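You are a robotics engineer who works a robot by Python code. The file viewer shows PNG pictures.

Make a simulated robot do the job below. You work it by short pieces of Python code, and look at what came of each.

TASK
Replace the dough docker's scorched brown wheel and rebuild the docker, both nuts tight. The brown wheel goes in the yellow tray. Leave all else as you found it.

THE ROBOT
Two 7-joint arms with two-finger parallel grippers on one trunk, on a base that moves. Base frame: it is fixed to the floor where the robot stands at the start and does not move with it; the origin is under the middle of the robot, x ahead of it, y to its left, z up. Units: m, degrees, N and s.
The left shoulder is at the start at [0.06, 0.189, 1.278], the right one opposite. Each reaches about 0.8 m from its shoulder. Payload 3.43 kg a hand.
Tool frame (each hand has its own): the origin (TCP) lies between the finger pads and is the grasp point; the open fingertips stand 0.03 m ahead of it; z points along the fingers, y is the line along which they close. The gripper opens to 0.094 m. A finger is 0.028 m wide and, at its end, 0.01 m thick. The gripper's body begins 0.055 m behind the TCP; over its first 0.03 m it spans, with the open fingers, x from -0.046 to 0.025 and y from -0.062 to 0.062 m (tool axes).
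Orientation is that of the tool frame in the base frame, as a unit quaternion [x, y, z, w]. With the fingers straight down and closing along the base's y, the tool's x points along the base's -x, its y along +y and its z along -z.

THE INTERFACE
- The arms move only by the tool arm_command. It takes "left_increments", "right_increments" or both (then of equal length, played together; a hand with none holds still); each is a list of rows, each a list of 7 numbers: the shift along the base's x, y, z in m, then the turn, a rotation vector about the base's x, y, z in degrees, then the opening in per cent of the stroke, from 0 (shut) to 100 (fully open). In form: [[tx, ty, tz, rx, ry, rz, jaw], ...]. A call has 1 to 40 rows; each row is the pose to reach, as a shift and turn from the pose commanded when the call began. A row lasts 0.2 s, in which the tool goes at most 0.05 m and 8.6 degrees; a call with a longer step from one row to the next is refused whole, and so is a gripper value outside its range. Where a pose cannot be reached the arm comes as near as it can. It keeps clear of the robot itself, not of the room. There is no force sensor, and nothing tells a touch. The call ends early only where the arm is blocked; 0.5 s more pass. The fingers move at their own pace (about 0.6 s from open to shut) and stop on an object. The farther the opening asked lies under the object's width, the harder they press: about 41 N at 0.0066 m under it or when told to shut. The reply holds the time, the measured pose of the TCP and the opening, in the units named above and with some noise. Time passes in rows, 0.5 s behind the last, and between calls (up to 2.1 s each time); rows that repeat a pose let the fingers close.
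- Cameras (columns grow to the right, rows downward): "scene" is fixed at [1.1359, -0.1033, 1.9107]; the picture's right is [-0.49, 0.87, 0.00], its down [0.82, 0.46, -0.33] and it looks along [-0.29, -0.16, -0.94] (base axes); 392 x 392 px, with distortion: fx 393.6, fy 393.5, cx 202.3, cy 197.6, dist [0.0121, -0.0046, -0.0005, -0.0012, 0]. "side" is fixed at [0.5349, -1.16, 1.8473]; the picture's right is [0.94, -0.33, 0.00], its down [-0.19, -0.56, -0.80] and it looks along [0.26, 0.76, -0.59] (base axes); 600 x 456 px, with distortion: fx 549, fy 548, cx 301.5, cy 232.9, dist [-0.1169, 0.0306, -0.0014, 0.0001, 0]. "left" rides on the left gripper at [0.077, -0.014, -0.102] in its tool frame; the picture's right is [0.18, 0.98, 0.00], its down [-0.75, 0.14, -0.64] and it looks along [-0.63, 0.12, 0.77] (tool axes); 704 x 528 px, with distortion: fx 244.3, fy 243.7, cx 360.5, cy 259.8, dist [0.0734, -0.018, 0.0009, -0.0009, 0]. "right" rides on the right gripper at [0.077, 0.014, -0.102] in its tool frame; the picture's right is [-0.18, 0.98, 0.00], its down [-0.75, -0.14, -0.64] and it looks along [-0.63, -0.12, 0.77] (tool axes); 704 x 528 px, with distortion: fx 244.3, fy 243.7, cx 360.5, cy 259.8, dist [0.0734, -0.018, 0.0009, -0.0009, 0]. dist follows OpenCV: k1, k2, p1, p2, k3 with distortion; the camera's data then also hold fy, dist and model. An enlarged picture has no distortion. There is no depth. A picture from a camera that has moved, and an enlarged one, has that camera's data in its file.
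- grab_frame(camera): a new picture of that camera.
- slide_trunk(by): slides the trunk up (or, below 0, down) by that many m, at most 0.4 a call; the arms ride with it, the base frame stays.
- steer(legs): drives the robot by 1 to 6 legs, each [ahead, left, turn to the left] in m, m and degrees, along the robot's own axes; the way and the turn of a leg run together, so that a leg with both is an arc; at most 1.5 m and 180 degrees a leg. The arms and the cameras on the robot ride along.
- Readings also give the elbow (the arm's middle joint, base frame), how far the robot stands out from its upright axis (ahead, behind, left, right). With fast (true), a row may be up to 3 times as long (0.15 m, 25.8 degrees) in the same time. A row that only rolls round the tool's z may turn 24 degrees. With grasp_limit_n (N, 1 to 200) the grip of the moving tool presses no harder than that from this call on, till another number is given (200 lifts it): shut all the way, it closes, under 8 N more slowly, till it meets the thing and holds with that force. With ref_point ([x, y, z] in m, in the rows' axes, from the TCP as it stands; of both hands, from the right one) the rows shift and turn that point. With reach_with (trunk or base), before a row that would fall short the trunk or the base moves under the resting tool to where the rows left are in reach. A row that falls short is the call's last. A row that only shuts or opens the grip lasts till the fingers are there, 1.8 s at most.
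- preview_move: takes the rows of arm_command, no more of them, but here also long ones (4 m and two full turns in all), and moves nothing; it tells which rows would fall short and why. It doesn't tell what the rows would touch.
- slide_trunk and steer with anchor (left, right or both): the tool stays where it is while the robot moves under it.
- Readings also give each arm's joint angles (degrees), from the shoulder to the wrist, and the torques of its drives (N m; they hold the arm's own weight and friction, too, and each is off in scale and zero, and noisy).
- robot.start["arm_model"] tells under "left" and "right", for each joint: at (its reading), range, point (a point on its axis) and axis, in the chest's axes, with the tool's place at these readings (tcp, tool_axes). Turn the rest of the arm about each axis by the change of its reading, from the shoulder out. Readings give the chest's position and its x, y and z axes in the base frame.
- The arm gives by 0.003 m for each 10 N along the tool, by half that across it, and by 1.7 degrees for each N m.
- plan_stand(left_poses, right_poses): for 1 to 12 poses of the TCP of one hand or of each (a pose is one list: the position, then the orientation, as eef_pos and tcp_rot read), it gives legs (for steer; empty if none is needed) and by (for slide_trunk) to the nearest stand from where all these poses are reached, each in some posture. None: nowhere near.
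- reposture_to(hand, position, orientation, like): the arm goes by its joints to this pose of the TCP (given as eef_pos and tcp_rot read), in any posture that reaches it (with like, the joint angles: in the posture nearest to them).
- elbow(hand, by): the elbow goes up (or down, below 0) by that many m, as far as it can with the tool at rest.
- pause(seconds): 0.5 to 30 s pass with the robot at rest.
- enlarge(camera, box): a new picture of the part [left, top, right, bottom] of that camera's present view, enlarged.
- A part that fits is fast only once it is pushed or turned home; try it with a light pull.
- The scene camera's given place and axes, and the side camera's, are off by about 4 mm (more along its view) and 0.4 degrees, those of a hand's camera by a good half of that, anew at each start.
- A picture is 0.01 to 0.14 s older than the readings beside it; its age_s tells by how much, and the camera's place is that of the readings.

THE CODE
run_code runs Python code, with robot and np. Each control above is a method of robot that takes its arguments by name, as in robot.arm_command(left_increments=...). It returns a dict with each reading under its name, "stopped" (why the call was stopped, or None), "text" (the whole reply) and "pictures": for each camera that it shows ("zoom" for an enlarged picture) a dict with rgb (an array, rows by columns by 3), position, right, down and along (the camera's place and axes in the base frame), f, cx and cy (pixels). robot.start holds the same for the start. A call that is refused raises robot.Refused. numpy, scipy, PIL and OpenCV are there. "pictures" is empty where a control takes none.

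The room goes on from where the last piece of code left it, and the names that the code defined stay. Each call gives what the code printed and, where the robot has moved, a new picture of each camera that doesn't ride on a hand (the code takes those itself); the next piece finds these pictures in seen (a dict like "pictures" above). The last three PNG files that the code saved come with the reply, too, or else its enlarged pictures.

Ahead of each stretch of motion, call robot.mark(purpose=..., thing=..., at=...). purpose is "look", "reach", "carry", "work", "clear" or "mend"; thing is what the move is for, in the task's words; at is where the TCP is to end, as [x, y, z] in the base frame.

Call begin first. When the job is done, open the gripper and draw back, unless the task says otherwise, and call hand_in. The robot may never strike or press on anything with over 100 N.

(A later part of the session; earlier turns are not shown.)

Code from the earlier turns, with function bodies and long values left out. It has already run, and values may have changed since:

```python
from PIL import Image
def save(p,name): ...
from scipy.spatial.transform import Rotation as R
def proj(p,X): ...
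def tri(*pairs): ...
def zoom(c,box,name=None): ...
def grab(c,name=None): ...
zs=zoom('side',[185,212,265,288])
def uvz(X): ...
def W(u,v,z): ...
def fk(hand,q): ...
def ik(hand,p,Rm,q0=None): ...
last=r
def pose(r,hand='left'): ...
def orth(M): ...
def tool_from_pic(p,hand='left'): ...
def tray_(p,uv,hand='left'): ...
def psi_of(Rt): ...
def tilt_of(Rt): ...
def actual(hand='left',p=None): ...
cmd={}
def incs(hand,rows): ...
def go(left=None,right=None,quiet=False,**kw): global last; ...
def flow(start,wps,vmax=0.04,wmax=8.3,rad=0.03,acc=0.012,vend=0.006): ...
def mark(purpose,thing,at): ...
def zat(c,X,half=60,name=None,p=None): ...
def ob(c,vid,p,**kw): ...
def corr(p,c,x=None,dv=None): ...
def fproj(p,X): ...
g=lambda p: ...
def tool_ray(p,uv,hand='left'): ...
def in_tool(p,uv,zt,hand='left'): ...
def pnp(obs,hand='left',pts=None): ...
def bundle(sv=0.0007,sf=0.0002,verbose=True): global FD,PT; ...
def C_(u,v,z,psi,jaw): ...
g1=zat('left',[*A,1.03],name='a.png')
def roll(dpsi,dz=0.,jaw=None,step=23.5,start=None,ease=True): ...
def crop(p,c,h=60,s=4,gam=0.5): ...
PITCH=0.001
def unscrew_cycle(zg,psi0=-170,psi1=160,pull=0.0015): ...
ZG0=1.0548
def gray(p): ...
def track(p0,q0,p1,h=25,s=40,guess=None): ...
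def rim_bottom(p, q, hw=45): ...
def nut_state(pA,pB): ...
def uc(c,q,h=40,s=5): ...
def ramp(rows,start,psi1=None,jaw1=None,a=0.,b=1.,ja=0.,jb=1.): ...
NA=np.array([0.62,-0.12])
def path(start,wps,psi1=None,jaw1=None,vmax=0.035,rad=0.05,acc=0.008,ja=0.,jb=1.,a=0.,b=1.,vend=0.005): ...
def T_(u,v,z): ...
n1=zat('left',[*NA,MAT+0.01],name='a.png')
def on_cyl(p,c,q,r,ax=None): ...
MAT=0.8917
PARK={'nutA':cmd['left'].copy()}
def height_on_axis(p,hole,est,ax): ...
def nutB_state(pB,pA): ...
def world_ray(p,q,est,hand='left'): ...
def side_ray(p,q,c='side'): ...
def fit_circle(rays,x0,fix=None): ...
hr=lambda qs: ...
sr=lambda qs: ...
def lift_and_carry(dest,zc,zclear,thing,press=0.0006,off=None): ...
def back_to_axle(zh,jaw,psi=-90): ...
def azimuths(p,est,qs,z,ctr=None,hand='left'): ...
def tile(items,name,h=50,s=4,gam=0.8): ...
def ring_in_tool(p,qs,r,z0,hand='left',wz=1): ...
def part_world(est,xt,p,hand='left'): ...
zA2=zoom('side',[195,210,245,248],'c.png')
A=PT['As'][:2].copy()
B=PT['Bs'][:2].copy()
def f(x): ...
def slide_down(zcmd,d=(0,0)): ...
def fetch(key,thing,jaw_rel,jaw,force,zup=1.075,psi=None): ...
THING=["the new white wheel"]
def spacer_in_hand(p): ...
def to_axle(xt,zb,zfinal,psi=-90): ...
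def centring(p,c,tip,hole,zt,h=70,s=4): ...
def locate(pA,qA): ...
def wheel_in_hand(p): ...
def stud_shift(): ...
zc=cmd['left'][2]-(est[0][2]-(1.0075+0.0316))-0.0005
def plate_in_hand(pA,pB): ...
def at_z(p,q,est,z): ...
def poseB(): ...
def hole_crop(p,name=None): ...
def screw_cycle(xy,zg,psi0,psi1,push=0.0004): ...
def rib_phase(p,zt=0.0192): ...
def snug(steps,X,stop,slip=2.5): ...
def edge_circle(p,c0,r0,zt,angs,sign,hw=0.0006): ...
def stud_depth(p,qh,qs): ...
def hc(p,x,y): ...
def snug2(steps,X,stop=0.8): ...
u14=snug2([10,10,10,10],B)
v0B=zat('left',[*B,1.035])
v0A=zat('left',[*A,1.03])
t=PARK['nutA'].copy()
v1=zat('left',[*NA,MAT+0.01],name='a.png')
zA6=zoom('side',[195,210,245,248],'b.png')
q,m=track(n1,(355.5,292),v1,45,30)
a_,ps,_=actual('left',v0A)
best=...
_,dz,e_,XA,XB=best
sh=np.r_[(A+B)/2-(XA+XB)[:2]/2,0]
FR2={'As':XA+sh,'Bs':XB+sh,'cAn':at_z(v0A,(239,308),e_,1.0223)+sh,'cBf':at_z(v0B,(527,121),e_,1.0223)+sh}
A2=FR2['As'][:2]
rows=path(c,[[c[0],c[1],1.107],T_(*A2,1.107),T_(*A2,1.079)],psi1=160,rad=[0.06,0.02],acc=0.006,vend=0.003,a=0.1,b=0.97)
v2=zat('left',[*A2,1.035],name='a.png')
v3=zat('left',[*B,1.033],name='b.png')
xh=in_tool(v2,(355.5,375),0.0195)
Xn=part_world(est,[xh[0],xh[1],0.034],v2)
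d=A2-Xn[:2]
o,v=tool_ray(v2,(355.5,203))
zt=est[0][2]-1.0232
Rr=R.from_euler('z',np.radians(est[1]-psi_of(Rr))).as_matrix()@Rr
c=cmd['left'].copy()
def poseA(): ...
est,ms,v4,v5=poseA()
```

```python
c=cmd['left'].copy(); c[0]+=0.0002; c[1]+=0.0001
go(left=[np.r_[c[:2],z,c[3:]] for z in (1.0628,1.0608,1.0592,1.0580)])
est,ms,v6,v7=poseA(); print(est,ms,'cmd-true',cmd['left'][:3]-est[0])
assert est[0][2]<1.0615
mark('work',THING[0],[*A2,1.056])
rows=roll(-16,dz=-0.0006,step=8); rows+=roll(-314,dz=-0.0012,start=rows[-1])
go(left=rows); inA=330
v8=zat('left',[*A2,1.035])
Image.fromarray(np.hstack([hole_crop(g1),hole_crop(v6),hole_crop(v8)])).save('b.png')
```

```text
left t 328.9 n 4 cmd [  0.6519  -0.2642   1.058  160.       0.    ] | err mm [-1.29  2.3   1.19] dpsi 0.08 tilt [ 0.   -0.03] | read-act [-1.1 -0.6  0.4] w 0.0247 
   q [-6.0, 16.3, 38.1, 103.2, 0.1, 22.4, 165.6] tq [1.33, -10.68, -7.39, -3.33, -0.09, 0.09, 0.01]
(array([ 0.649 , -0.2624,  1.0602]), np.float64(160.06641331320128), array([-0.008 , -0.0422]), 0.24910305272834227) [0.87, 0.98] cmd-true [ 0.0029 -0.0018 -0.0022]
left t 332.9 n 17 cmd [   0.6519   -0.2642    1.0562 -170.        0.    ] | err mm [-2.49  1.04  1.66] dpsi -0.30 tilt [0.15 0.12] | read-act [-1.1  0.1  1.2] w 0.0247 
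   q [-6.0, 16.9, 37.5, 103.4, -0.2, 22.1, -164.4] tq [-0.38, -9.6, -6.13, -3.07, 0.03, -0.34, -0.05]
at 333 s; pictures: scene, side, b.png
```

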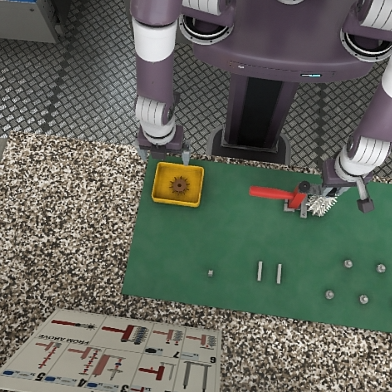

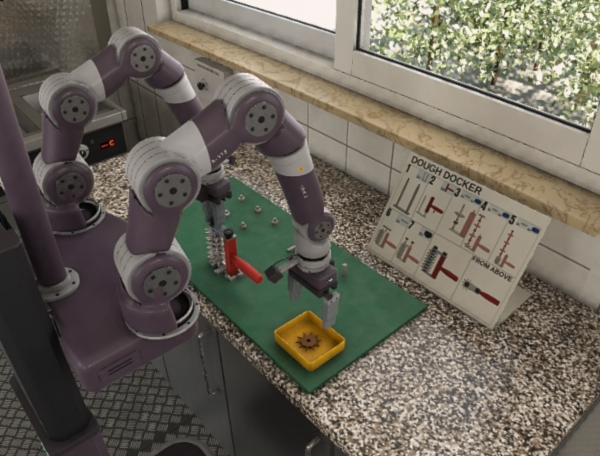

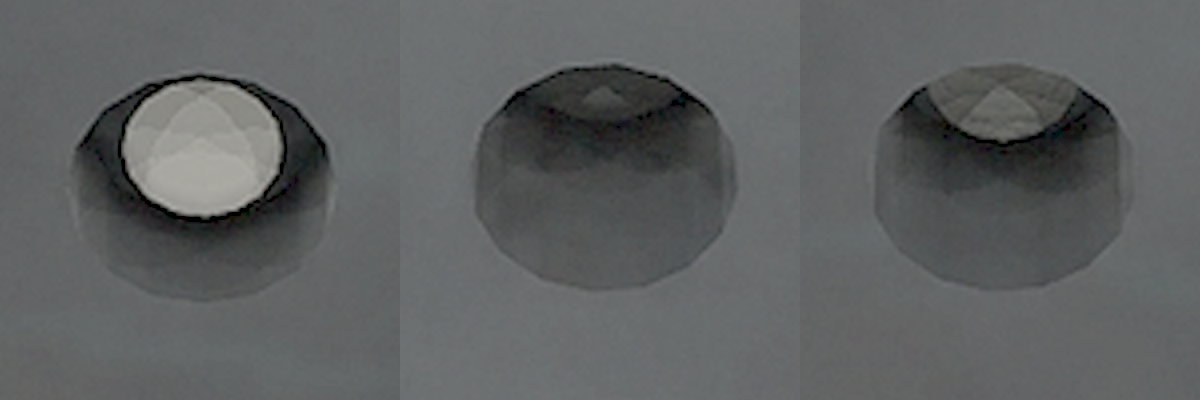

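```python
XYA=(0.6517,-0.2640); rem=0.0031; ims=[]; grips=[(0,last['left_grip_width'],rib_phase(v8))]
for k in range(3):
    r=screw_cycle(XYA,ZG0+rem,160,-170); rem-=PITCH*330/360; inA+=330
    v9=zat('left',[*A2,1.035]); ims.append(hole_crop(v9)); grips.append(((k+1)*330%45,r['left_grip_width'],rib_phase(v9)))
    assert abs(r['left_joint torques'][6])<0.2
Image.fromarray(np.hstack(ims)).save('b.png'); print(rem,grips)
```

```text
left t 341.0 n 35 cmd [   0.6517   -0.264     1.0566 -170.        0.    ] | err mm [-3.8   1.19  1.83] dpsi -0.13 tilt [0.09 0.17] | read-act [ 1.3 -0.3  0.2] w 0.0243 
   q [-6.0, 17.3, 36.8, 104.0, -0.3, 21.8, -164.1] tq [0.92, -10.75, -6.45, -2.75, 0.0, 0.22, -0.02]
left t 349.1 n 35 cmd [   0.6517   -0.264     1.0557 -170.        0.    ] | err mm [-2.17  0.73  1.3 ] dpsi 0.00 tilt [ 0.07 -0.12] | read-act [0.1 1.1 1. ] w 0.0234 
   q [-5.8, 17.3, 37.0, 103.9, 0.2, 21.7, -164.6] tq [0.96, -10.48, -5.91, -2.19, -0.02, 0.17, -0.04]
left t 357.2 n 35 cmd [   0.6517   -0.264     1.0548 -170.        0.    ] | err mm [-1.94  1.1   0.64] dpsi 0.13 tilt [-0.19 -0.1 ] | read-act [-0.  -0.5  0.7] w 0.0249 
   q [-5.8, 17.7, 36.9, 103.8, 0.3, 21.6, -164.7] tq [0.95, -10.77, -7.23, -3.11, -0.17, 0.28, -0.03]
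0.0003499999999999996 [(0, 0.0247, (11.9, 0.22)), (15, 0.0243, (1.5, 0.27)), (30, 0.0234, (12.7, 0.23)), (0, 0.0249, (0.8, 0.21))]
at 357 s; pictures: scene, side, b.png
```

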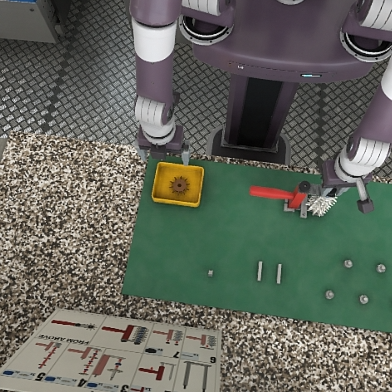

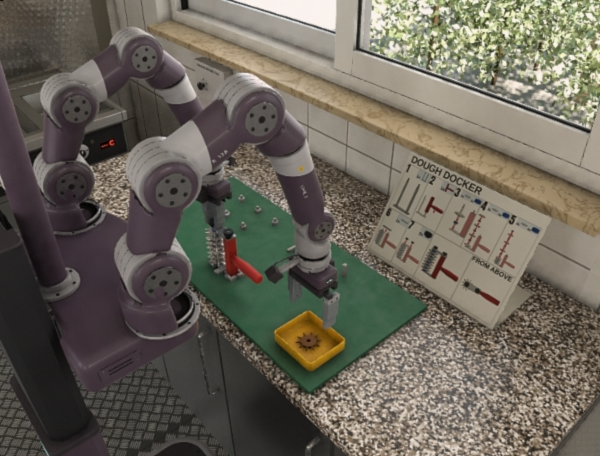

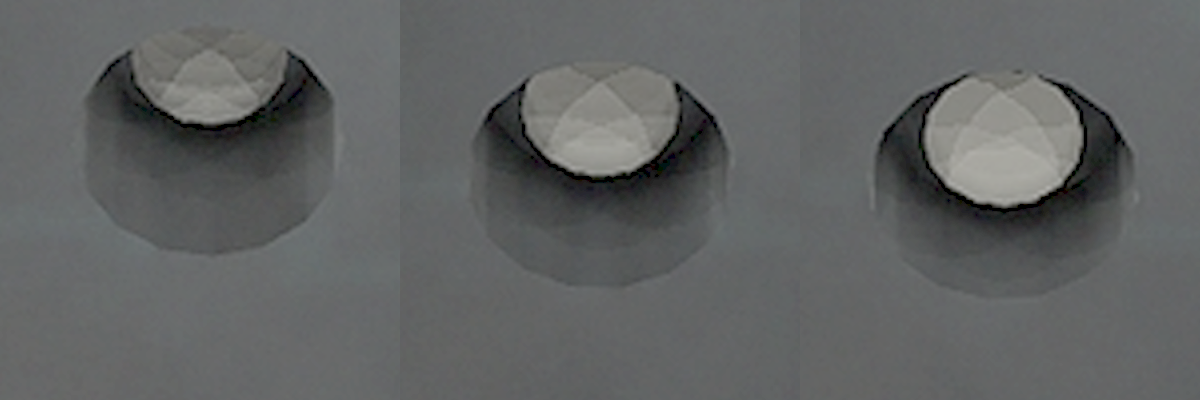

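```python
r=screw_cycle(XYA,ZG0+rem,44.4,-76,push=0.0)
v10=zat('left',[*A2,1.035]); print(rib_phase(v10))
tq=abs(r['left_joint torques'][6])
for k in range(7):
    if tq>0.63: break
    s_=float(np.clip((0.72-tq)/0.0115*0.6,5,22))
    v10=snug2([s_],A2); tq=abs(last['left_joint torques'][6])
save(v10,'a.png'); Image.fromarray(np.hstack([hole_crop(g1),hole_crop(v10),hole_crop(u14)])).save('b.png')
```

```text
left t 363.3 n 21 cmd [  0.6517  -0.264    1.0548 -76.       0.    ] | err mm [-3.14  2.83  0.68] dpsi 0.05 tilt [-0.23 -0.1 ] | read-act [ 0.8 -0.5  0.4] w 0.0233 
   q [-5.6, 17.7, 36.9, 103.8, 0.4, 21.7, -70.9] tq [1.59, -12.73, -7.71, -3.37, -0.19, 0.11, -0.02]
(12.1, 0.21)
psi -98.0 lag 0.42 tq [1.08, -11.55, -7.29, -2.8, -0.28, 0.11, -0.22] w 0.023 ribs (10.3, 0.23) world 4.6
psi -120.0 lag 0.74 tq [0.73, -11.39, -7.16, -2.99, -0.45, 0.13, -0.52] w 0.023 ribs (9.0, 0.23) world 6.7
psi -130.43478260869566 lag 1.21 tq [0.64, -11.33, -7.19, -2.83, -0.7, 0.11, -0.64] w 0.023 ribs (8.3, 0.22) world 20.0
at 366 s; pictures: scene, side, a.png, b.png
```

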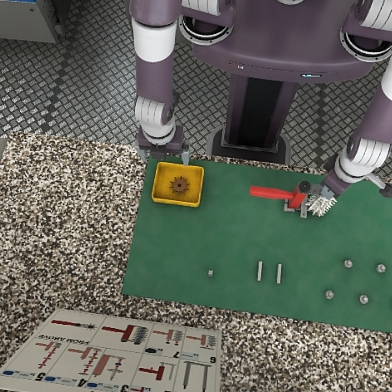

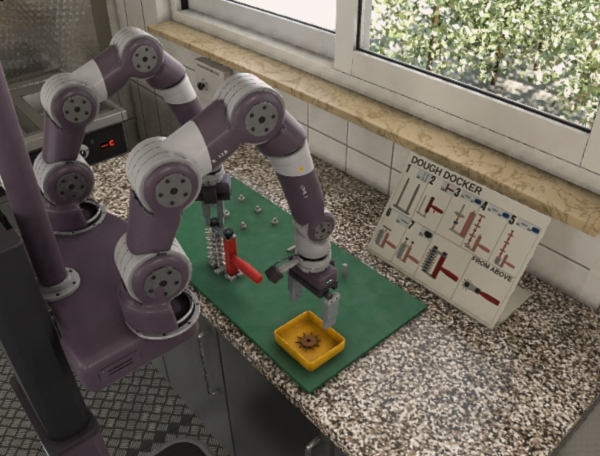

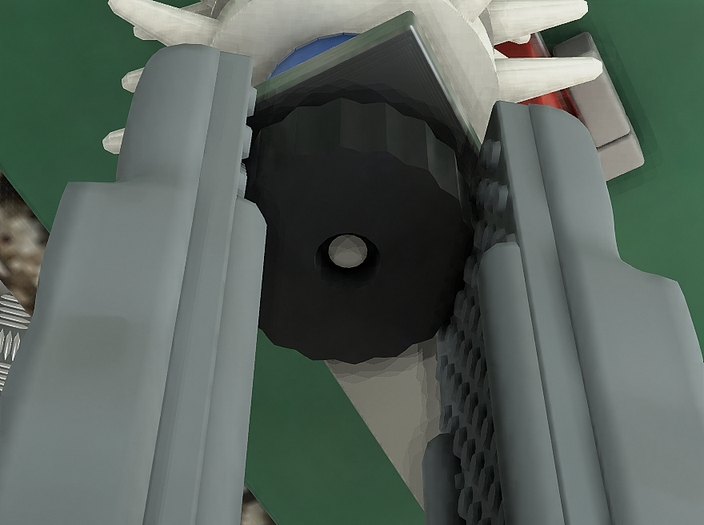

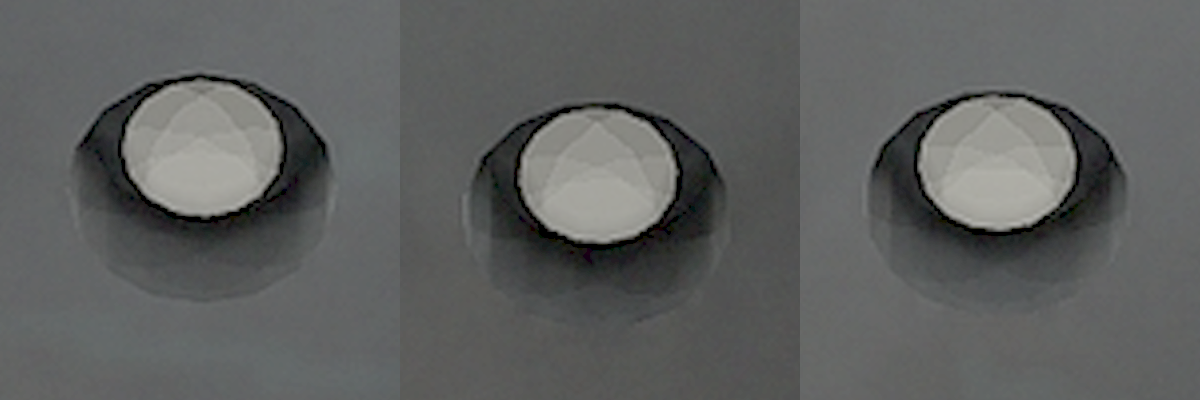

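```python
c=cmd['left'].copy(); end=[0.62,-0.15,1.16]; mark('clear',THING[0],end); o=c.copy(); o[4]=42
rows=path(o,[[o[0],o[1],1.12],end],jaw1=100,rad=0.03,ja=0.45,jb=1.0,acc=0.007,vend=0.003)
go(left=[o]+rows)
fa=zoom('side',[185,212,265,288]); fb=zoom('scene',[245,160,345,260])
Image.fromarray(np.hstack([np.asarray(zs['rgb']),np.asarray(fa['rgb'])]).astype(np.uint8)).save('a.png')
Image.fromarray(np.hstack([np.asarray(zc['rgb']),np.asarray(fb['rgb']),np.asarray(zoom('scene',[135,140,225,230])['rgb'])]).astype(np.uint8)).save('b.png')
zoom('side',[196,212,248,290],'c.png')
print(last['left_grip_width'],last['right_grip_width'])
```

```text
left t 369.0 n 11 cmd [   0.62     -0.15      1.16   -130.4348  100.    ] | err mm [-2.35  2.22  0.58] dpsi 0.25 tilt [0.17 0.26] | read-act [-0.2 -1.3  0.3] w 0.0943 
   q [15.1, 1.7, 29.3, 112.1, -0.2, 36.7, -145.5] tq [0.19, -8.37, -6.95, -4.33, -0.06, 0.01, 0.04]
Traceback (most recent call last):
  File "code105", line 7, in <module>
    Image.fromarray(np.hstack([np.asarray(zc['rgb']),np.asarray(fb['rgb']),np.asarray(zoom('scene',[135,140,225,230])['rgb'])]).astype(np.uint8)).save('b.png')
                                          ~~^^^^^^^
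IndexError: invalid index to scalar variable.
at 369 s; pictures: scene, side, a.png
```

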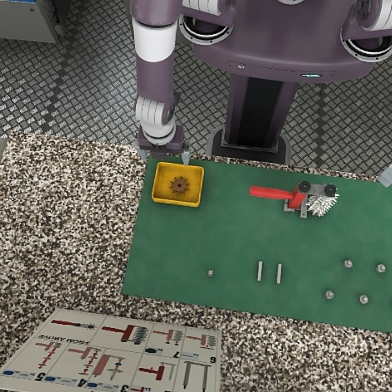

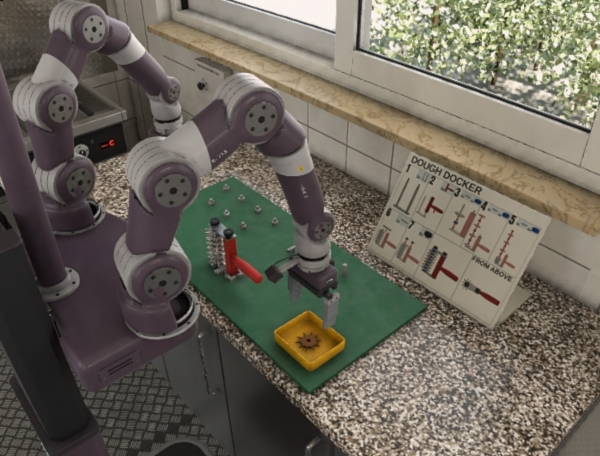

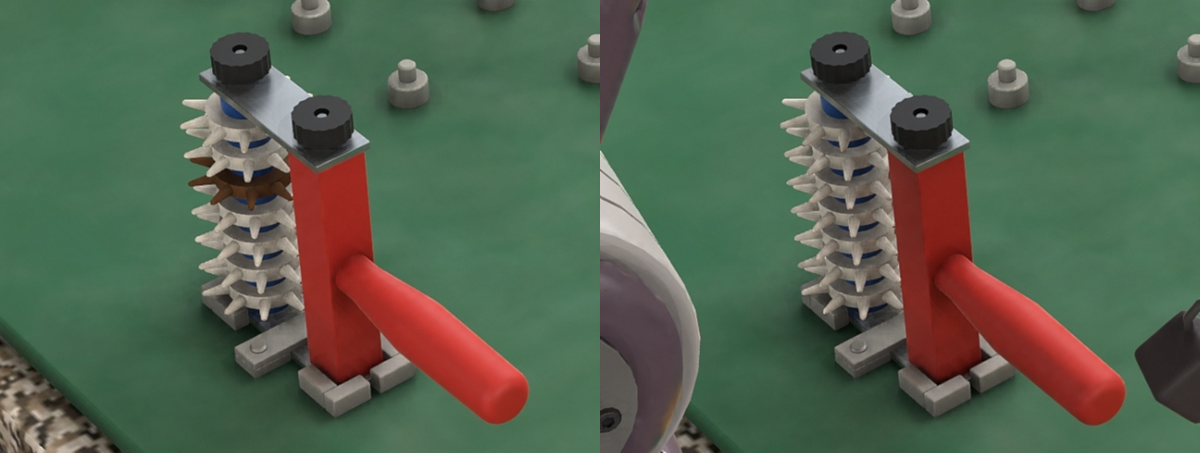

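```python
Image.fromarray(np.hstack([np.asarray(fb['rgb']),np.asarray(zoom('scene',[135,140,225,230])['rgb'])]).astype(np.uint8)).save('a.png')
zoom('side',[150,165,380,400],'b.png')
print(last['left_grip_width'],last['right_grip_width'],uvz(last['left_eef_pos']),uvz(last['right_eef_pos']))
```

```text
0.0943 0.0938 [ 0.6175 -0.1491  1.1609] [ 0.62   -0.6688  1.0608]
at 369 s; pictures: a.png, b.png
```

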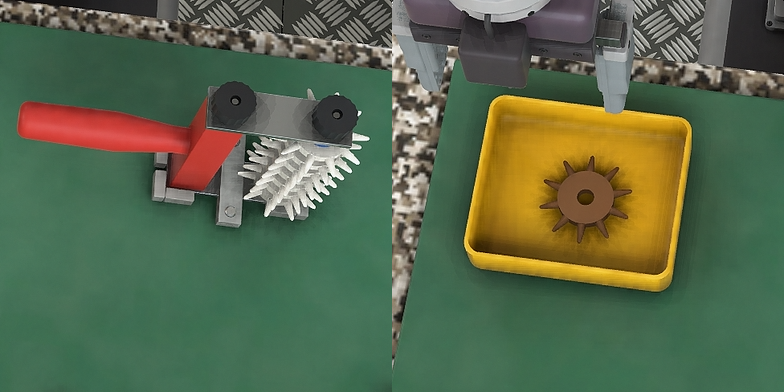

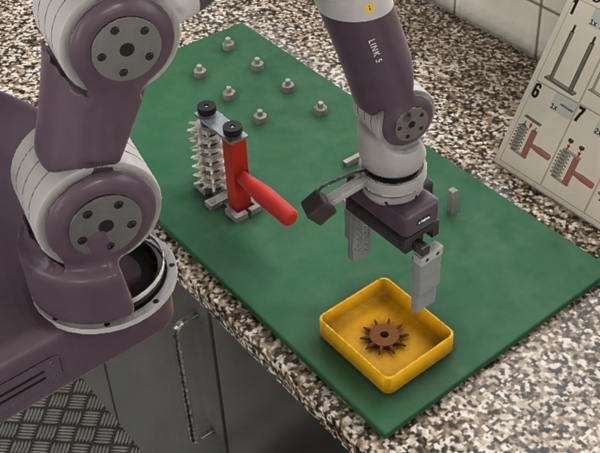

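Request:
hand_in()

```text
Handed in.
```

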